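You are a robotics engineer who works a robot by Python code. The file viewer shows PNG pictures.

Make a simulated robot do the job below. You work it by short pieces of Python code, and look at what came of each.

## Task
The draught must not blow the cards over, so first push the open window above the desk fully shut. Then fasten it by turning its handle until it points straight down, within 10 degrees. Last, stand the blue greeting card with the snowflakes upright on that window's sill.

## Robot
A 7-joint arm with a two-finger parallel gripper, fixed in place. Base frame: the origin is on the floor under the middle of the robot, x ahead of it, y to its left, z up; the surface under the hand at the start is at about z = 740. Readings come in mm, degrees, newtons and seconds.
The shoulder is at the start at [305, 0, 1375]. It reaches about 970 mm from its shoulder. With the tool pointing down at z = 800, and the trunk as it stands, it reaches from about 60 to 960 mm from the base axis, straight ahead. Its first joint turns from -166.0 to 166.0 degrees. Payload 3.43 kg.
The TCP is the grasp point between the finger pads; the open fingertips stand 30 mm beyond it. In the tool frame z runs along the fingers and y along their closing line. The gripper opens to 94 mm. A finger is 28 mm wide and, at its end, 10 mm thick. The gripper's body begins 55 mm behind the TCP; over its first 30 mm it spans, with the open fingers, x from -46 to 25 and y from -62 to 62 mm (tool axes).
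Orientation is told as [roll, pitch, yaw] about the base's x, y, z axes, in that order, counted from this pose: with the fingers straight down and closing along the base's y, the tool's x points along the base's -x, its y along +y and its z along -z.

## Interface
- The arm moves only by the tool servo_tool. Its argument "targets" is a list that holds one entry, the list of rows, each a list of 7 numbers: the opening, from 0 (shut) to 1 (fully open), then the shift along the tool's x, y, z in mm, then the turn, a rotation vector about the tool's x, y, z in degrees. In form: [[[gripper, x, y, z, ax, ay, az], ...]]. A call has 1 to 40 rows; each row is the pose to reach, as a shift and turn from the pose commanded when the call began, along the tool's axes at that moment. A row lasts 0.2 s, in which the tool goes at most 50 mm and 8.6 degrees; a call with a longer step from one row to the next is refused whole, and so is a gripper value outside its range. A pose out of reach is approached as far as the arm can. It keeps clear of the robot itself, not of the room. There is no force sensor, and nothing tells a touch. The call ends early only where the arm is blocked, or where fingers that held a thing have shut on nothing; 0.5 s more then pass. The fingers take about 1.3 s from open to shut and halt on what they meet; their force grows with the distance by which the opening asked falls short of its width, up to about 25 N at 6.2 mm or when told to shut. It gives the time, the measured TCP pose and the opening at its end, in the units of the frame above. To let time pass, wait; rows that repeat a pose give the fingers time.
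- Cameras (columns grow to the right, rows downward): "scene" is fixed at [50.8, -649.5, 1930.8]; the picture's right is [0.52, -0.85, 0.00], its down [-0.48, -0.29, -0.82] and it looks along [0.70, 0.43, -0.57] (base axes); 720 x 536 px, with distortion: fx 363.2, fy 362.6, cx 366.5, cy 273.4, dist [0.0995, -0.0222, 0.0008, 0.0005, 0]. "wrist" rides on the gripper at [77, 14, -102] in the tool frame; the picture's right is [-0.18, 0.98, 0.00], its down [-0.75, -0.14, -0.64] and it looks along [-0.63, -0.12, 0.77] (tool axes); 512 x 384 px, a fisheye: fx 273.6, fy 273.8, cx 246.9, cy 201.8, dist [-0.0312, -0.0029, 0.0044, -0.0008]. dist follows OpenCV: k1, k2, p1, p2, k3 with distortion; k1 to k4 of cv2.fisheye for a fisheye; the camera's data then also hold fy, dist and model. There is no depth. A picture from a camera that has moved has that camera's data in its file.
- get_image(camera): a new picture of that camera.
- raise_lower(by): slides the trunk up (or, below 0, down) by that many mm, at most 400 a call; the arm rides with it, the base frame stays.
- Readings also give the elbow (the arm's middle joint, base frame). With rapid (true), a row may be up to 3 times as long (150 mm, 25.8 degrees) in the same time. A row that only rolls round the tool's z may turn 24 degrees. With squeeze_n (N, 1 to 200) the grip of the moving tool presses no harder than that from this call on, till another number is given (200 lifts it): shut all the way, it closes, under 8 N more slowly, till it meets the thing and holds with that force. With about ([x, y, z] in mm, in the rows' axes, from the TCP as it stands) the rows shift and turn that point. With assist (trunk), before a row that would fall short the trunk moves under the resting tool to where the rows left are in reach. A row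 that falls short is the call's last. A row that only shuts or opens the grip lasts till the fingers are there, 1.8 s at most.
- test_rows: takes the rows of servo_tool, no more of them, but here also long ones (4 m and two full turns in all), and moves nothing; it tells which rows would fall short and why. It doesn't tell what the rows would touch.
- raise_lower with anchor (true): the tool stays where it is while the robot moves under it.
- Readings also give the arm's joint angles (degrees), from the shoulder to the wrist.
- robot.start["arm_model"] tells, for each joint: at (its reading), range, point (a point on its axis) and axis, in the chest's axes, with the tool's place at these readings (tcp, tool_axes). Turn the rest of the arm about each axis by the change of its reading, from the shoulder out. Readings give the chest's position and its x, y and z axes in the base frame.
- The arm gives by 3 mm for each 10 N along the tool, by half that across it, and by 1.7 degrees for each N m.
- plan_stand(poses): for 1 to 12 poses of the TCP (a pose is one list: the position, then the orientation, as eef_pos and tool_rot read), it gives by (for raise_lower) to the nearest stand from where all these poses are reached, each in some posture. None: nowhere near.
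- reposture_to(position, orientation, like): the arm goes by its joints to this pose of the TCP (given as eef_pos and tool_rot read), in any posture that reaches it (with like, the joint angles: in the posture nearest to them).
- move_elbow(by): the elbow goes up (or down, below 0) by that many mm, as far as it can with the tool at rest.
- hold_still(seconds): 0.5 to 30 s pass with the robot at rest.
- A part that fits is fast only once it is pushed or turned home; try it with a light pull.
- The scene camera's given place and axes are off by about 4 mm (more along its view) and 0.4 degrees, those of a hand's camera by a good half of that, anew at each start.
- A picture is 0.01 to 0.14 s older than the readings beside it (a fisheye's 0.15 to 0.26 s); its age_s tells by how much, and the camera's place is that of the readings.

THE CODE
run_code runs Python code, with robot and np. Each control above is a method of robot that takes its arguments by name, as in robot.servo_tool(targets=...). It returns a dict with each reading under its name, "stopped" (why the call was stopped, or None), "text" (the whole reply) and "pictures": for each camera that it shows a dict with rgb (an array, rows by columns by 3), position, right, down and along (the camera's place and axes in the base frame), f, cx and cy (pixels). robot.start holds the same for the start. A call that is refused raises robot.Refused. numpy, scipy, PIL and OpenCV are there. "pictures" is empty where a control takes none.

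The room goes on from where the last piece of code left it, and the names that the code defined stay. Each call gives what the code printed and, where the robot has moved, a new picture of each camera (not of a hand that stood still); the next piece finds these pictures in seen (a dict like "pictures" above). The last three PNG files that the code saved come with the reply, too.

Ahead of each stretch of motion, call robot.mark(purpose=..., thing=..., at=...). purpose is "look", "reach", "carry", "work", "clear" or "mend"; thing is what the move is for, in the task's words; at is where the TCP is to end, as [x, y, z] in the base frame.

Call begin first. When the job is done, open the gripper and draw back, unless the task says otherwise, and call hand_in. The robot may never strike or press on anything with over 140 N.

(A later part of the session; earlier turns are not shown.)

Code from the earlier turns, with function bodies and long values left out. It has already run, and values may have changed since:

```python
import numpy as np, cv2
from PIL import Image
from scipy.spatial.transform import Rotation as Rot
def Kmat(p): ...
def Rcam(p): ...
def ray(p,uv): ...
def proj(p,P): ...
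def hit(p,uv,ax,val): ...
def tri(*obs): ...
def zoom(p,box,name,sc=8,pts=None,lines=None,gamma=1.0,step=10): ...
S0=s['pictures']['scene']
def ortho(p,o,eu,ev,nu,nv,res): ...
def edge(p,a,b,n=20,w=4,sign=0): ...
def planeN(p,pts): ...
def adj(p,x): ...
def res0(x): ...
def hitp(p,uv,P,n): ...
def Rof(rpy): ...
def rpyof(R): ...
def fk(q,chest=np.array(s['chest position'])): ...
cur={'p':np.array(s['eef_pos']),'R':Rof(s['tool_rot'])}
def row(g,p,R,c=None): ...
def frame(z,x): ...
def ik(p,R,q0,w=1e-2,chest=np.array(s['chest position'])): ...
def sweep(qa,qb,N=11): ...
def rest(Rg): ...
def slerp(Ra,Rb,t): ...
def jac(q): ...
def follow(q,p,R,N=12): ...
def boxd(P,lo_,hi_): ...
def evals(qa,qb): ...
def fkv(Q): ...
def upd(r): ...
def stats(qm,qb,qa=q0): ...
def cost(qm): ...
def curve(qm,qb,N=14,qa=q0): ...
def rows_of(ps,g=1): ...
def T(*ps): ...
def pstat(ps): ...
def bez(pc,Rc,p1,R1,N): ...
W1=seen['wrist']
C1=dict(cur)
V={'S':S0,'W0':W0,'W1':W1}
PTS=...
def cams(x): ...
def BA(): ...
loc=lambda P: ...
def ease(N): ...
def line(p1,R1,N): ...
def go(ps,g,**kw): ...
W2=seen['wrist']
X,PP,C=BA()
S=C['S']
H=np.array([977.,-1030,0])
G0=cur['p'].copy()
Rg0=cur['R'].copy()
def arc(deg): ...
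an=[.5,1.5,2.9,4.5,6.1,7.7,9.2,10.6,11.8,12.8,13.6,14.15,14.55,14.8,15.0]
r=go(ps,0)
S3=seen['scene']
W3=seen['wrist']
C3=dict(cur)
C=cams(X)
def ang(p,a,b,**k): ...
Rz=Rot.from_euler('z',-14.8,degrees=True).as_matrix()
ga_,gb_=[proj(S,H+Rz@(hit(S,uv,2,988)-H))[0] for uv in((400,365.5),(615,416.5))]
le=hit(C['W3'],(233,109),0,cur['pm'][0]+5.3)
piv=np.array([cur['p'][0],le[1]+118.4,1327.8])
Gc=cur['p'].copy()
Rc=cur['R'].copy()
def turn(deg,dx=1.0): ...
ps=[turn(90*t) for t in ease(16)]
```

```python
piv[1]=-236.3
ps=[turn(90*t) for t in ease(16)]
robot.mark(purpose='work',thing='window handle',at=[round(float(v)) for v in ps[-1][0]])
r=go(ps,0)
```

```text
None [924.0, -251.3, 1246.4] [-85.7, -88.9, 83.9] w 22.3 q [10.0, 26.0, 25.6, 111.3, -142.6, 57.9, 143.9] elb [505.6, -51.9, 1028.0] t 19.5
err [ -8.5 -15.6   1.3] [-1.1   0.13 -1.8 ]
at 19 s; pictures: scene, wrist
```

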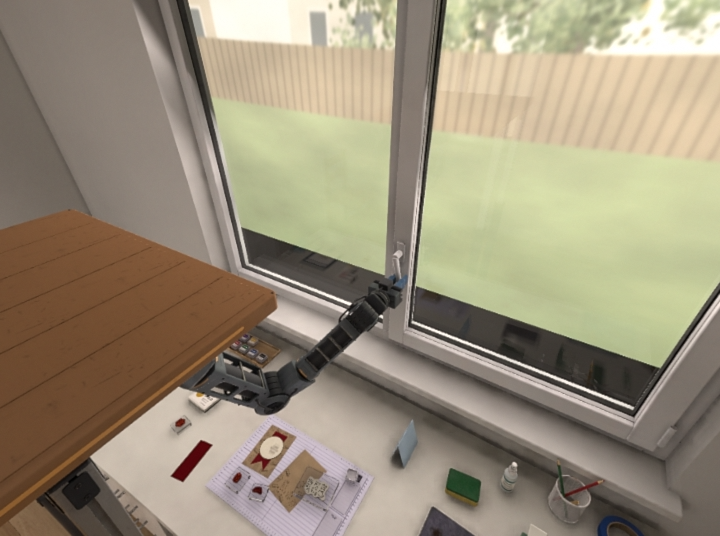

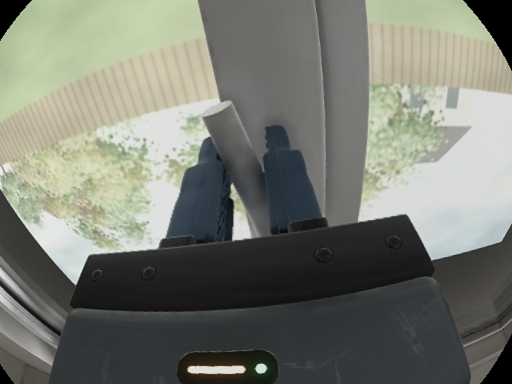

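```python
print(r['text'])
S4=seen['scene'];W4=seen['wrist'];C4=dict(cur);V['W4']=W4;C=cams(X)
Tc_R=C3['Rm'].T@Rcam(W3);Tc_p=C3['Rm'].T@(W3['position']-C3['pm']);print(Tc_p)
Tc_R=C1['R'].T@Rcam(W1);Tc_p=C1['R'].T@(W1['position']-C1['p']);print(Tc_p)
def tcp_of(w): R=Rcam(w)@Tc_R.T;return w['position']-R@np.array([77,14,-102.]),R
for w in(W1,W2,W3,W4):print(tcp_of(w)[0].round(1))
print('fk',fk(np.array(r['joint angles']),np.array(r['chest position']))[0],fk(np.array(C3['r']['joint angles']),np.array(C3['r']['chest position']))[0])
print('sash',ang(S4,ga_,gb_,w=2,sign=1))
zoom(C['W4'],(150,60,380,260),'a.png',6,gamma=.7);zoom(S4,(370,230,440,320),'b.png',13,gamma=.8,step=5)
```

```text
time_s: 19.5
eef_pos: [924.0, -251.3, 1246.4]
tool_rot: [-85.7, -88.9, 83.9]
grip_width: 22.3
joint angles: [10.0, 26.0, 25.6, 111.3, -142.6, 57.9, 143.9]
elbow: [505.6, -51.9, 1028.0]
joints allow a turn about the tool's z of: [80.0, -360.0]
trunk travel left (down, up): [-490.0, 0.0]
chest position: [307.6, -3.2, 1373.7]
chest axes: [[1.0, 0.0, -0.0014], [0.0, 1.0, 0.002], [0.0014, -0.002, 1.0]]
[  77.           15.03439314 -102.02267896]
[  76.87770393   13.53172917 -101.15869188]
[ 617.  -376.4 1327.3]
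[ 747.6 -355.  1329.5]
[ 927.2 -318.7 1328. ]
[ 924.2 -251.2 1247.8]
fk [ 923.78081915 -250.42687397 1250.23693183] [ 925.42909482 -317.14711263 1330.73707344]
sash (np.float64(0.03), np.float64(0.11))
at 19 s; pictures: a.png, b.png
```

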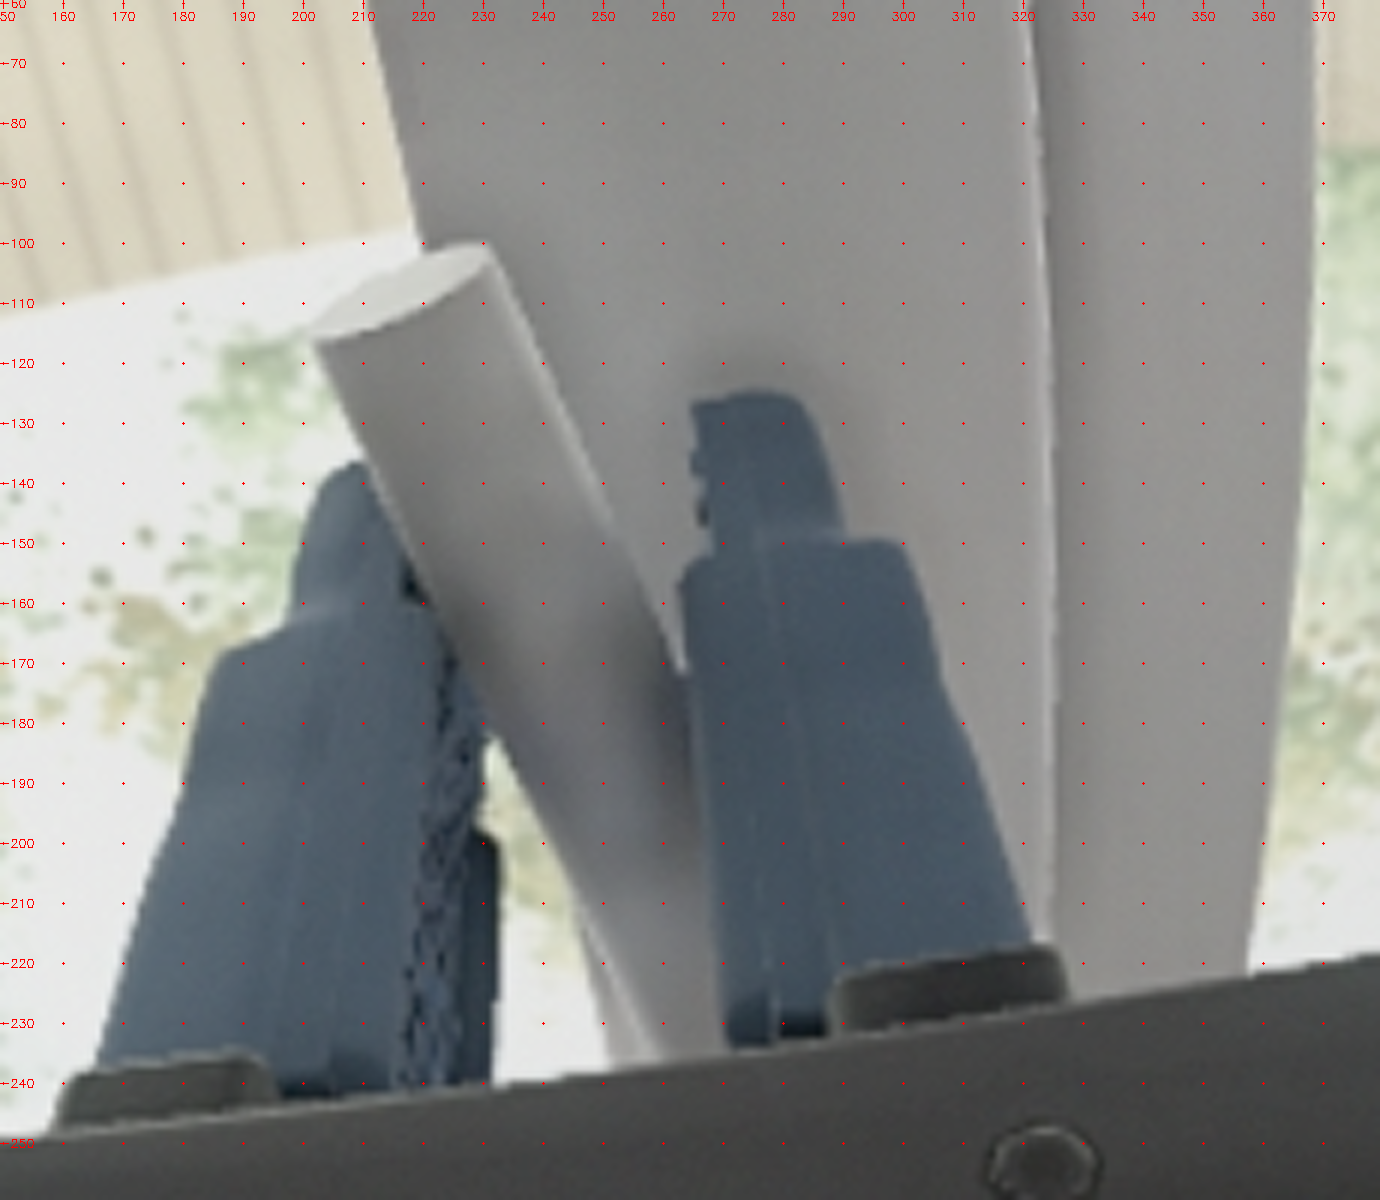

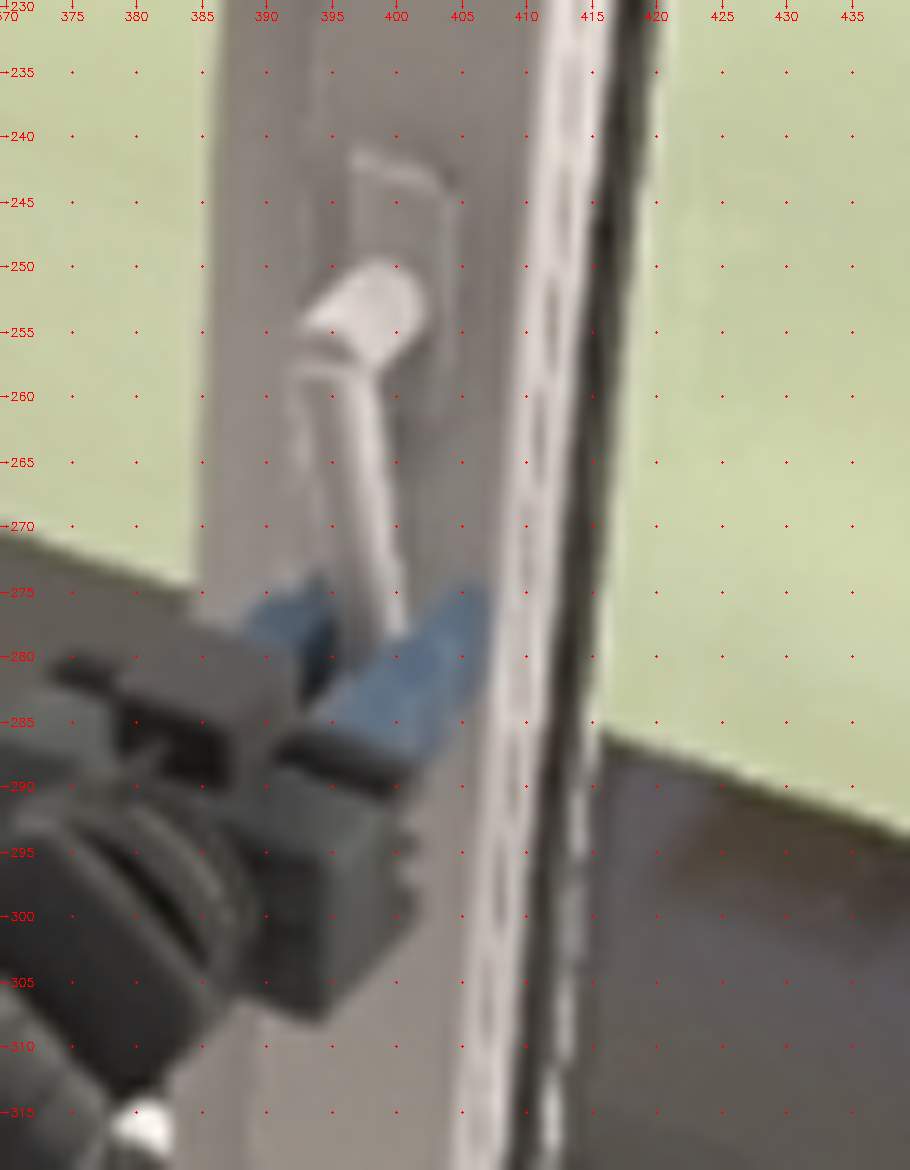

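```python
def lever_angle(w,uv):
    P=hit(adj(w,X[6:12]),uv,0,932.7);return P.round(1),round(np.degrees(np.arctan2(piv[1]-P[1],piv[2]-P[2])),1)
print(lever_angle(W4,(216.5,108.3)))
p1=cur['p']+[-1,7,0]
robot.mark(purpose='work',thing='window handle',at=[round(float(v)) for v in p1])
r=go(line(p1,cur['R'],3),0);print(r['chest position'],r['chest axes'])
```

```text
(array([ 932.7, -258.1, 1210.4]), np.float64(10.5))
None [922.7, -243.9, 1245.9] [-83.4, -89.2, 81.5] w 20.0 q [9.3, 25.5, 25.5, 112.0, -143.3, 57.6, 144.8] elb [507.4, -51.9, 1026.0] t 20.5
err [ -8.8 -15.2   0.8] [-0.79  0.13 -1.9 ]
[307.9, -3.4, 1373.6] [[1.0, -0.0001, -0.0016], [0.0001, 1.0, 0.0021], [0.0016, -0.0021, 1.0]]
at 20 s; pictures: scene, wrist
```

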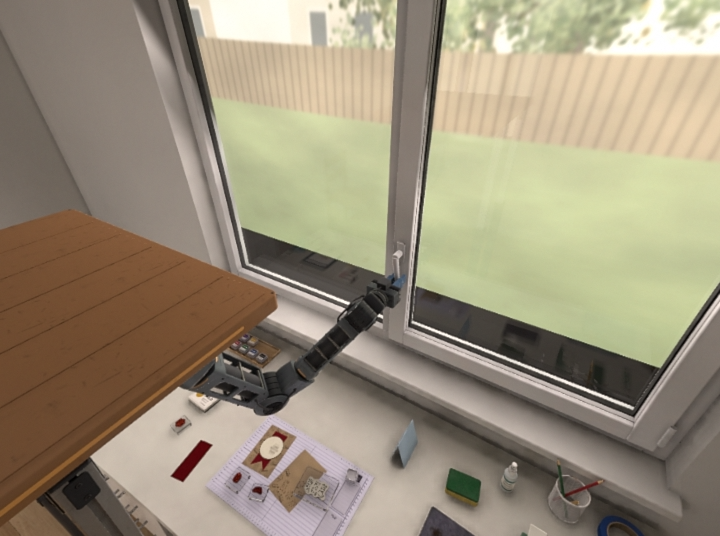

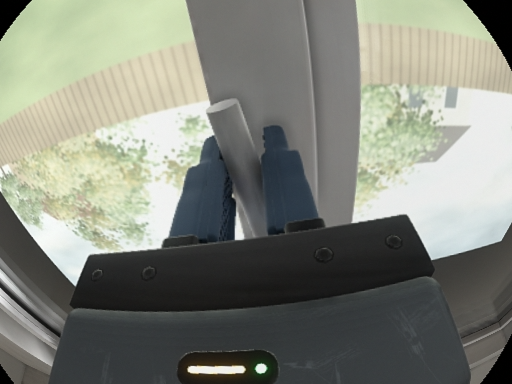

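```python
S5=seen['scene'];W5=seen['wrist'];C5=dict(cur)
def front(w,name,x=932.7):
    im=ortho(adj(w,X[6:12]) if w['model']=='fisheye' else adj(w,X[:6]),(x,-176,1370),(0,-1,0),(0,0,-1),600,950,.2)
    im=np.ascontiguousarray((255*(im/255.)**.75).astype(np.uint8))
    for y in range(-180,-296,-10):
        u=int((-176-y)/.2);cv2.putText(im,str(-y),(u-12,12),0,.4,(255,0,0),1)
        for z in range(1360,1180,-10):cv2.circle(im,(u,int((1370-z)/.2)),1,(255,0,0),-1)
    for z in range(1360,1180,-10):cv2.putText(im,str(z),(0,int((1370-z)/.2)),0,.4,(255,0,0),1)
    return im
Image.fromarray(np.hstack([front(W4,''),front(W5,''),front(S5,'')])).save('a.png')
```

```text
at 20 s; pictures: a.png
```

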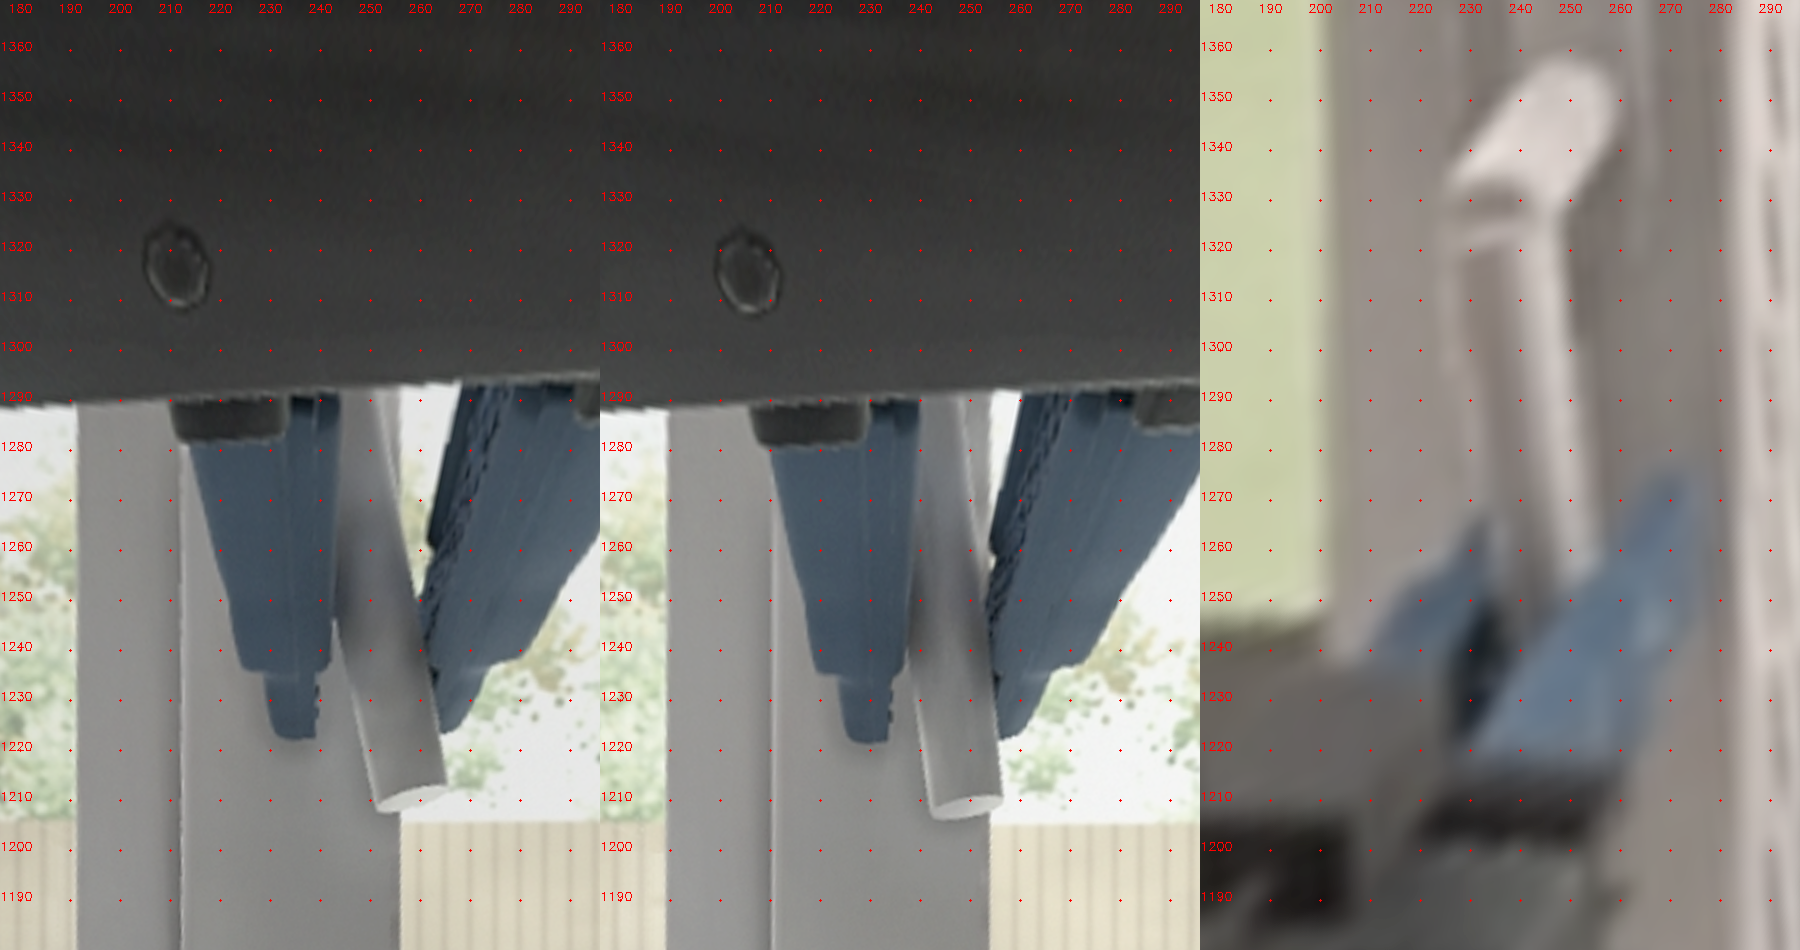

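```python
p1=cur['p']+[-1,9.5,0]
robot.mark(purpose='work',thing='window handle',at=[round(float(v)) for v in p1])
r=go(line(p1,cur['R'],3),0);print(r['chest position'],r['chest axes'])
w=robot.get_image(camera='wrist')['pictures']['wrist'];sc_=robot.get_image(camera='scene')['pictures']['scene']
Image.fromarray(np.hstack([front(w,''),front(sc_,'')])).save('a.png');print('sash',ang(sc_,ga_,gb_,w=2,sign=1))
```

```text
None [924.0, -234.9, 1245.6] [-85.4, -89.4, 83.4] w 17.3 q [8.3, 24.9, 25.5, 112.9, -144.2, 57.2, 146.0] elb [502.0, -44.5, 1026.0] t 21.3
err [ -6.5 -15.7   0.5] [-0.6   0.08 -2.  ]
[307.9, -3.5, 1373.7] [[1.0, -0.0001, -0.0016], [0.0001, 1.0, 0.0022], [0.0016, -0.0022, 1.0]]
sash (np.float64(0.024), np.float64(0.13))
at 21 s; pictures: scene, wrist, a.png
```

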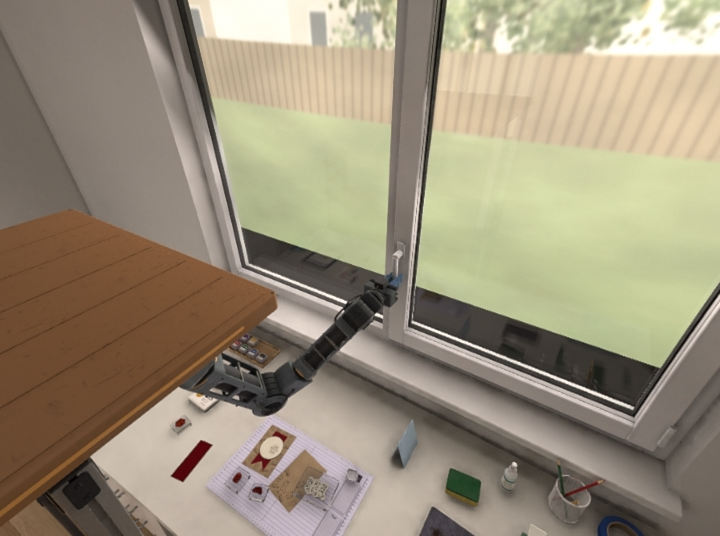

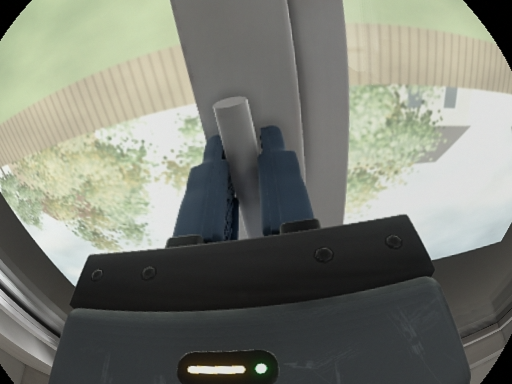

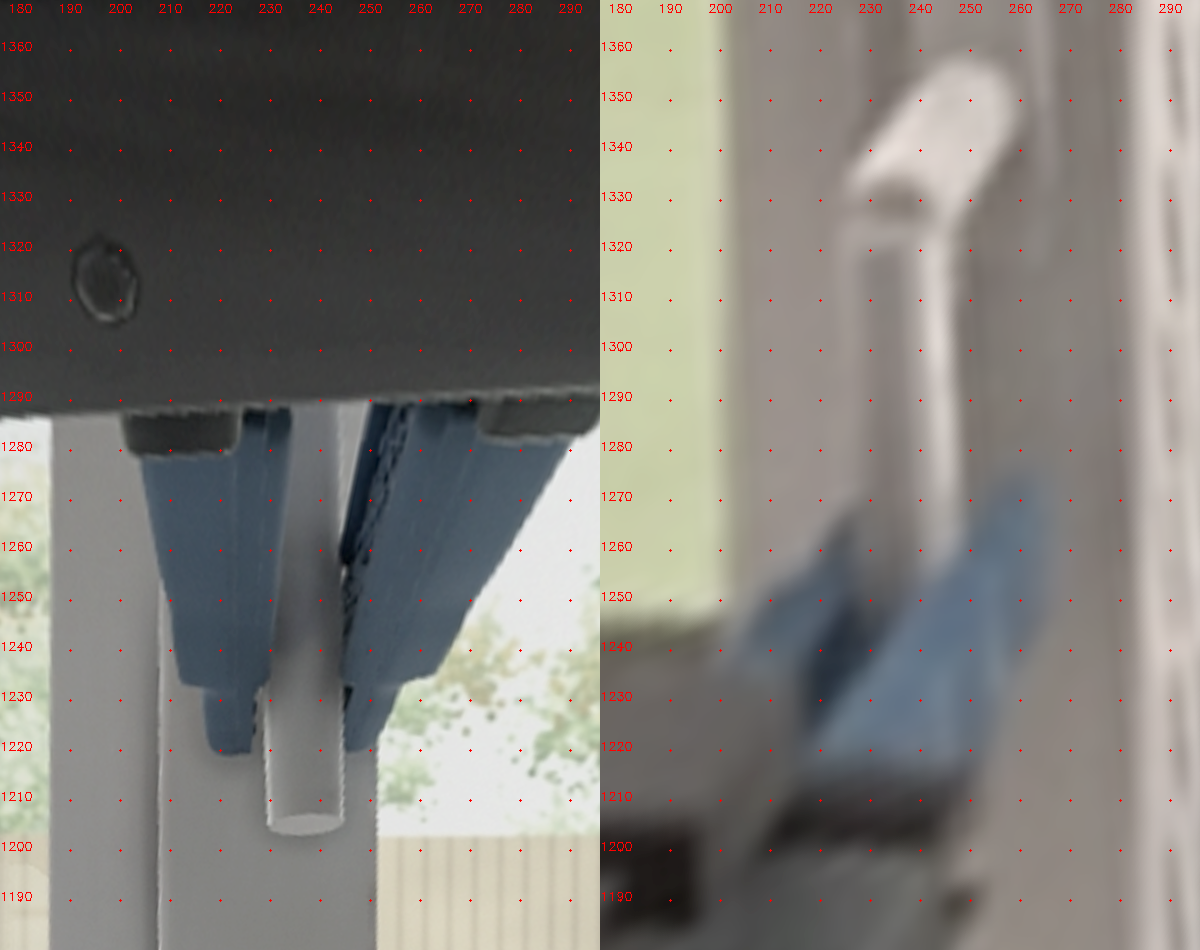

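```python
Rd=Rof([0,0,0]);Rh=cur['R'].copy();Prel=np.array([924.,-235.5,1245.3])
def cub(p0,p1,p2,p3,t): 
    p0,p1,p2,p3=[np.array(v,float) for v in(p0,p1,p2,p3)];return (1-t)**3*p0+3*t*(1-t)**2*p1+3*t*t*(1-t)*p2+t**3*p3
def sm(t,a,b): 
    u=np.clip((t-a)/(b-a),0,1);return .6*u+.4*(3*u*u-2*u**3)
def tovia(via,Rv,N=17): return [(cub(Prel,Prel+[-130,0,0],np.array(via)+[20,50,110],via,t),slerp(Rh,Rv,sm(t,.12,1))) for t in np.linspace(0,1,N+1)[1:]]
Rp=Rof([0,0,90])
after=[([713,-408,900],Rd),([713,-408,830],Rd),([730,-405,960],Rof([0,0,15])),([830,-390,1030],Rof([0,0,70])),([905,-380,1025],Rp),([905,-380,985],Rp),([900,-380,1060],Rp),([760,-380,1080],Rp)]
for via,pit in(([725,-325,975],0),([715,-330,970],-5),([715,-340,950],0)):
    ps=tovia(via,Rof([0,pit,0]));q=np.array(cur['r']['joint angles'])
    for p,R in ps:q=follow(q,np.array(p,float),R,3)
    print(via,pstat(ps),q.round(),T((Prel,Rh),*ps,*after))
    for p,R in after:q=follow(q,np.array(p,float),R,8);print('   ',q.round(),fk(q)[2][3].round())
```

```text
[725, -325, 975] {'L': 389, 'An': 90, 'dmax': np.float64(33.1), 'amax': np.float64(7.2), 'board': 405} [  28.   25.   13.   96. -186.  121.  137.] every row is in reach
    [  36.   29.   14.   79. -187.  107.  130.] [ 483. -140. 1040.]
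    [  36.   27.   14.   69. -187.   96.  130.] [ 476. -138. 1036.]
    [  37.   32.   10.   82. -186.  114.  117.] [ 498. -153. 1055.]
    [  38.   45.   -3.   70. -178.  115.   75.] [ 553. -193. 1120.]
    [  35.   56.   -7.   49. -174.  104.   60.] [ 598. -200. 1181.]
    [  35.   55.   -7.   44. -174.   99.   60.] [ 596. -197. 1175.]
    [  36.   56.   -7.   53. -174.  109.   60.] [ 598. -203. 1184.]
    [  45.   40.   -7.   88. -174.  128.   54.] [ 515. -200. 1093.]
[715, -330, 970] {'L': 399, 'An': 85, 'dmax': np.float64(33.2), 'amax': np.float64(6.8), 'board': 406} [  28.   23.   16.  100. -183.  118.  136.] every row is in reach
    [  35.   29.   15.   79. -188.  107.  129.] [ 485. -138. 1040.]
    [  35.   28.   15.   69. -187.   96.  130.] [ 478. -136. 1036.]
    [  36.   32.   12.   82. -187.  114.  116.] [ 500. -152. 1055.]
    [  38.   45.   -2.   70. -179.  115.   74.] [ 554. -190. 1120.]
    [  35.   56.   -6.   49. -175.  104.   60.] [ 599. -199. 1181.]
    [  35.   55.   -6.   44. -175.   99.   60.] [ 597. -196. 1175.]
    [  35.   56.   -6.   53. -175.  109.   60.] [ 599. -202. 1184.]
    [  44.   40.   -6.   88. -175.  128.   54.] [ 517. -198. 1093.]
[715, -340, 950] {'L': 417, 'An': 90, 'dmax': np.float64(33.3), 'amax': np.float64(7.2), 'board': 409} [  29.   24.   14.   94. -187.  118.  135.] every row is in reach
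    [  35.   29.   15.   79. -188.  107.  129.] [ 484. -138. 1040.]
    [  35.   28.   15.   69. -187.   96.  130.] [ 478. -136. 1036.]
    [  36.   32.   11.   82. -187.  114.  116.] [ 500. -152. 1055.]
    [  38.   45.   -2.   70. -179.  115.   74.] [ 554. -190. 1120.]
    [  35.   56.   -6.   49. -175.  104.   60.] [ 599. -199. 1181.]
    [  35.   55.   -6.   44. -175.   99.   60.] [ 597. -196. 1175.]
    [  35.   56.   -6.   53. -175.  109.   60.] [ 599. -202. 1184.]
    [  44.   40.   -6.   88. -175.  128.   54.] [ 517. -198. 1093.]
at 21 s; pictures: scene, wrist
```

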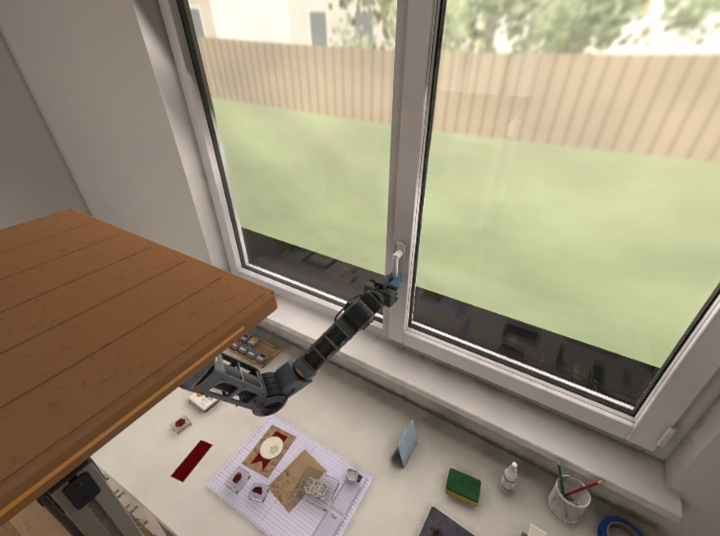

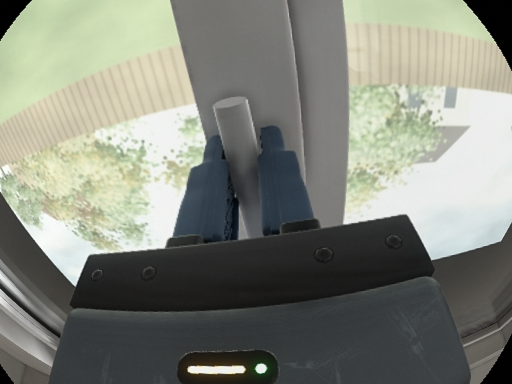

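```python
robot.mark(purpose='clear',thing='window handle',at=[round(float(v)) for v in Prel])
r=go(line(Prel,Rh,2)+[(Prel,Rh)],[0,0,.6])
assert r['stopped'] is None and r['grip_width']>45
ps=tovia([715,-335,960],Rd,17);tx=T(*ps,*after);print(tx);assert 'every' in tx
robot.mark(purpose='reach',thing='blue greeting card with the snowflakes',at=[713,-408,830])
r=go(ps,.6)
```

```text
None [922.9, -234.7, 1247.2] [-120.3, -89.9, 120.3] w 55.9 q [9.3, 25.3, 25.5, 112.5, -141.8, 58.5, 145.2] elb [502.0, -50.2, 1024.5] t 22.8
err [-1.1  0.8  1.9] [-0.09 -0.02 -0.  ]
every row is in reach
None [715.3, -332.0, 963.8] [-0.1, -0.3, -0.2] w 55.9 q [76.9, 33.3, -53.9, 96.8, -150.9, 114.5, 165.3] elb [389.1, -228.0, 1050.2] t 27.6
err [0.3 3.  3.8] [-0.1 -0.3 -0.2]
at 28 s; pictures: scene, wrist
```

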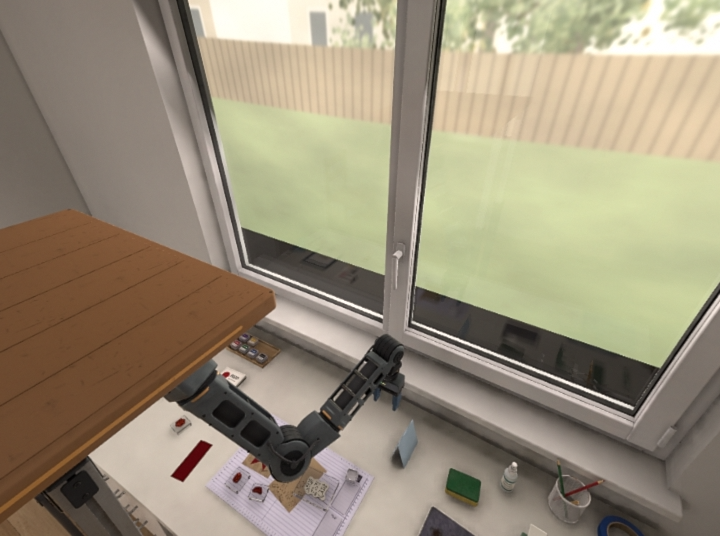

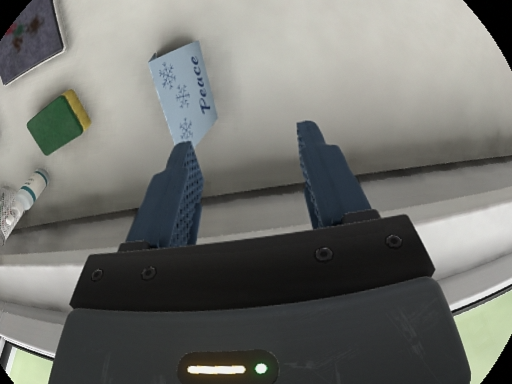

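```python
S6=seen['scene'];W6=seen['wrist'];C6=dict(cur);V['W6']=W6;C=cams(X)
print('sash',ang(S6,(440,339.3),gb_,w=2,sign=1))
zoom(C['W6'],(135,25,235,160),'a.png',9,pts=[PP['ridgeN'],PP['ridgeF']])
Image.fromarray(front(S6,'')).save('b.png')
zoom(C['W6'],(0,130,512,384),'c.png',3,gamma=.8,step=20)
```

```text
sash (np.float64(0.11), np.float64(0.11))
at 28 s; pictures: a.png, b.png, c.png
```

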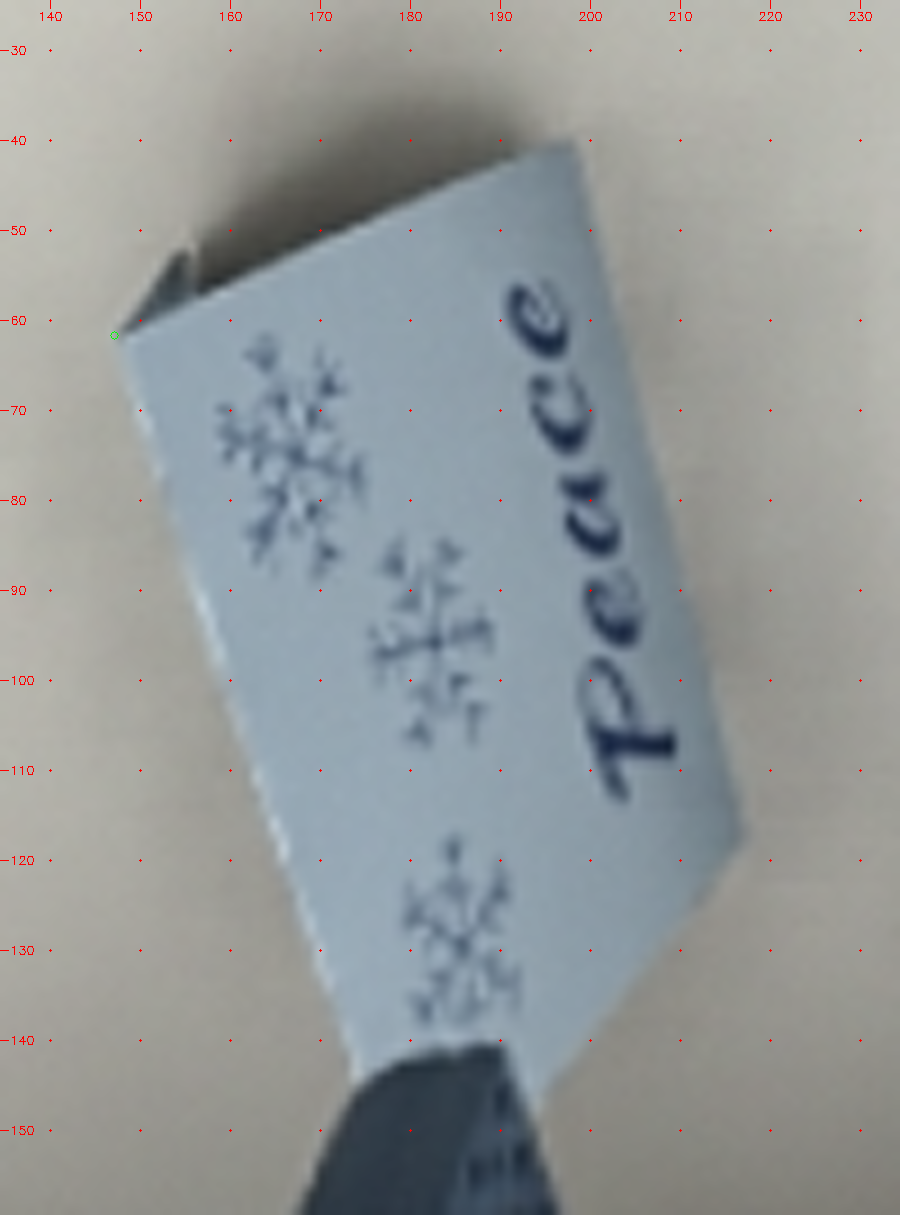

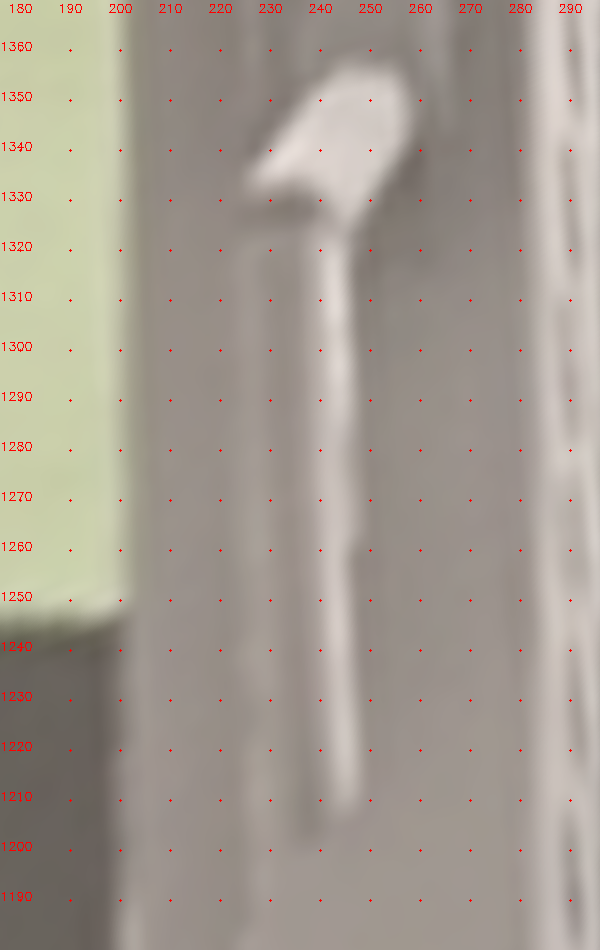

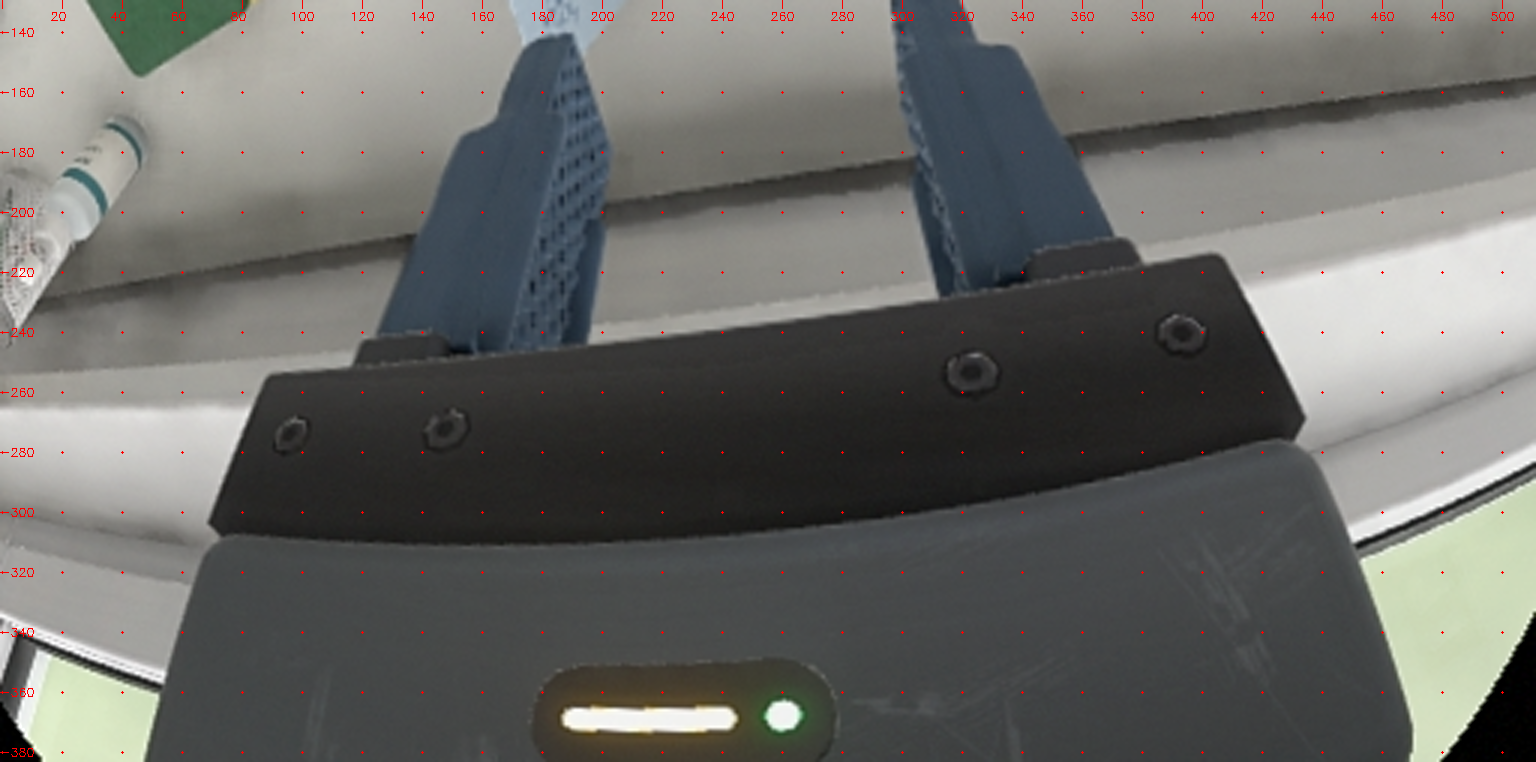

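```python
for w in(S3,S4,S5,S6):print(ang(w,(440,339.3),gb_,w=2,sign=1),edge(w,(440,339.3),gb_,40,w=2,sign=1)[:15].mean(0).round(2),edge(w,(446,10),(422,210),30,w=3).mean(0).round(2))
PTS['ridgeN']['W6']=(147.3,62.3)
PTS['footNL']={'W0':(279.8,143.8),'W6':(198.3,39.5)}
PTS['footFL']={'W0':(283.3,165),'W6':(217.6,118.3)}
PTS['footNR']={'S':(403.6,468),'W0':(265.8,145.8),'W6':(155.3,51.3)}
X,PP,C=BA();S=C['S']
for z in (740,743):print([hit(C['W6'],uv,2,z).round(1) for uv in((198.3,39.5),(217.6,118.3),(155.3,51.3))])
print('ridge dir',hit(C['W6'],(147.3,62.3),2,PP['ridgeN'][2]),hit(C['W6'],(173.5,144),2,PP['ridgeN'][2]))
def yline(*obs):
    A_=[];b_=[]
    for p,uv in obs:
        o,d=ray(p,uv);m=np.array([d[2],-d[0]]);m/=np.linalg.norm(m);A_.append(m);b_.append(m@o[[0,2]])
    x=np.linalg.lstsq(np.array(A_),np.array(b_),rcond=None)[0];return x.round(1),(np.array(A_)@x-b_).round(1)
f6a=edge(W6,(8,264.5),(72,265),6,3);f6b=edge(W6,(420,221),(505,201.5),6,3);fs=edge(S3,(400,378),(560,455),6,3,sign=-1);f1=edge(W1,(467,140),(433,202),6,2)
print(f6a[3],f6b[3],fs[1],f1[3])
print('sill front',yline((C['W6'],f6a[3]),(C['W6'],f6b[3]),(S,fs[1]),(C['W1'],f1[3]),(C['W0'],(342,200))))
print('sill back',yline((C['W6'],(40,306)),(C['W6'],(470,266)),(S,(380,340)),(S,(664,459.5)),(C['W2'],(480,102)),(C['W1'],(447,60))))
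print('desk back',yline((C['W6'],(240,191)),(C['W6'],(440,163.7)),(S,(449,422.5)),(C['W1'],(470,181))))
```

```text
(np.float64(0.028), np.float64(0.11)) [466.58 349.71] [432.74 117.62]
(np.float64(0.034), np.float64(0.11)) [466.58 349.71] [432.74 117.62]
(np.float64(0.037), np.float64(0.11)) [466.59 349.71] [432.74 117.62]
(np.float64(0.11), np.float64(0.11)) [466.53 349.85] [432.56 117.6 ]
[ 4.55  1.44  5.59  0.09  0.48 -0.14  0.17  1.38  0.95 -0.31  0.16  0.04
  2.12] [-0.6  0.1]
corner [ 770.1 -229.   920.8] sd [4.1 3.3 6.2] [[0.1, -0.1], [0.2, 0.1], [0.2, 0.0]]
seam [ 793.4 -284.7  912. ] sd [5.2 3.1 7.6] [[0.3, -0.2], [-0.0, -0.2], [-0.0, 0.1]]
glass [ 814.8 -283.9  990.1] sd [5.4 3.1 6.3] [[-0.1, -0.1], [-0.1, 0.0], [0.1, -0.0]]
frOut [1062.6 -219.2  947.5] sd [7.8 4.3 6.7] [[-0.1, 0.1], [-0.2, 0.3], [0.1, -0.3]]
frIn [ 989.8 -220.1  947.3] sd [5.5 3.6 5.4] [[0.1, 0.1], [0.0, 0.1], [-0.1, -0.0]]
leverEnd [ 762.3 -387.7 1328.5] sd [2.1 1.8 1.4] [[-1.0, 0.3], [-0.2, 0.2], [0.0, -0.1]]
roseTR [ 765.5 -278.8 1361.9] sd [1.7 1.9 1.4] [[0.3, 0.2], [-0.0, 0.4], [-0.0, -0.2]]
roseTL [ 755.3 -255.5 1363. ] sd [2.2 2.3 1.4] [[0.7, -0.2], [0.1, 0.2]]
ridgeN [ 662.1 -409.   839.1] sd [1.4 1.5 2.7] [[0.2, 0.1], [0.0, 0.8], [0.0, -0.1]]
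ridgeF [ 767.2 -409.3  840.9] sd [ 8.3  2.4 11.9] [[0.0, -0.1], [-0.0, -0.1]]
striker [1013.6 -217.4 1309.6] sd [11.1  7.3  1.6] [[-0.6, 0.1], [0.4, -0.1]]
footNL [ 661.6 -378.4  750.9] sd [1.7 2.2 8.4] [[1.3, -0.5], [-0.1, 0.1]]
footFL [ 770.1 -382.4  735.4] sd [ 4.5  2.4 11. ] [[-0.4, 0.8], [0.1, -0.2]]
footNR [ 661.7 -434.2  741.2] sd [1.6 1.6 3.1] [[-0.5, -0.1], [-0.0, -1.5], [-0.1, 0.3]]
[array([ 662.2, -380.2,  740. ]), array([ 768.4, -381.7,  740. ]), array([ 661.5, -434.3,  740. ])]
[array([ 662. , -379.7,  743. ]), array([ 767.3, -381.1,  743. ]), array([ 661.3, -433.3,  743. ])]
ridge dir [ 662.17628434 -409.03700036  839.05001204] [ 745.69503711 -410.61749776  839.05001204]
[ 46.19174374 265.73706204] [472.03729663 211.4908408 ] [426.9173933  391.64595191] [448.49915373 178.17680184]
sill front (array([857.3, 886.4]), array([ 1. , -0.4,  0. ,  0.9, -1.5]))
sill back (array([999.8, 886.3]), array([ 0.7, -1. , -9.7,  4.1,  3.1,  2.9]))
desk back (array([876.1, 759.1]), array([-0.3, -0.1,  0.7, -0.3]))
at 28 s; pictures: none, as the robot has not moved
```

```python
Gk=np.array([714.5,-409,833.]);Rk=Rof([0,0,-1])
ps=[(cub(cur['p'],[715,-395,945],[714.5,-410,920],Gk,t),slerp(cur['R'],Rk,t)) for t in ease(10)]
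print([p.round() for p,R in ps]);tx=T(*ps);print(tx);assert 'every' in tx
robot.mark(purpose='reach',thing='blue greeting card with the snowflakes',at=[714,-409,833])
r=go(ps,.6)
```

```text
[array([ 715., -346.,  957.]), array([ 715., -359.,  952.]), array([ 715., -373.,  946.]), array([ 715., -385.,  936.]), array([ 715., -395.,  924.]), array([ 715., -402.,  908.]), array([ 715., -406.,  889.]), array([ 715., -408.,  869.]), array([ 715., -409.,  849.]), array([ 714., -409.,  833.])]
every row is in reach
None [713.8, -407.0, 834.4] [0.1, 0.1, -0.7] w 55.9 q [75.3, 34.8, -53.2, 70.8, -152.7, 93.0, 154.6] elb [395.5, -232.1, 1056.5] t 30.2
err [-0.7  2.   1.4] [0.1 0.1 0.3]
at 30 s; pictures: scene, wrist
```

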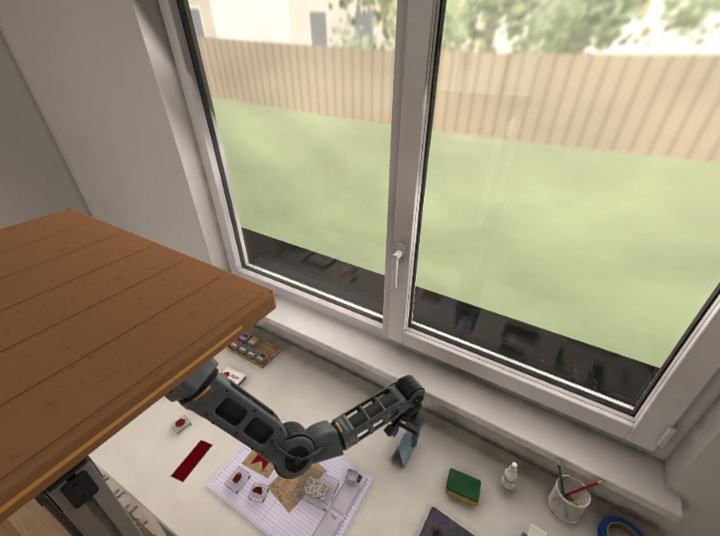

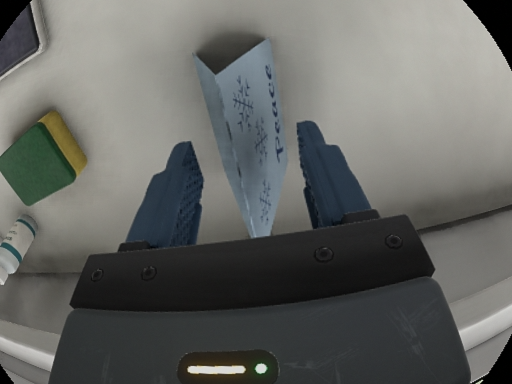

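```python
S7=seen['scene'];W7=seen['wrist'];C7=dict(cur);V['W7']=W7;C=cams(X)
zoom(C['W7'],(175,20,315,245),'a.png',6,pts=[PP['ridgeN'],PP['footNR']],lines=[(cur['pm']+cur['Rm']@[55,0,-5],cur['pm']+cur['Rm']@[-55,0,-5])])
zoom(C['W7'],(420,280,512,384),'b.png',7);zoom(C['W7'],(0,290,80,384),'c.png',7)
```

```text
at 30 s; pictures: a.png, b.png, c.png
```

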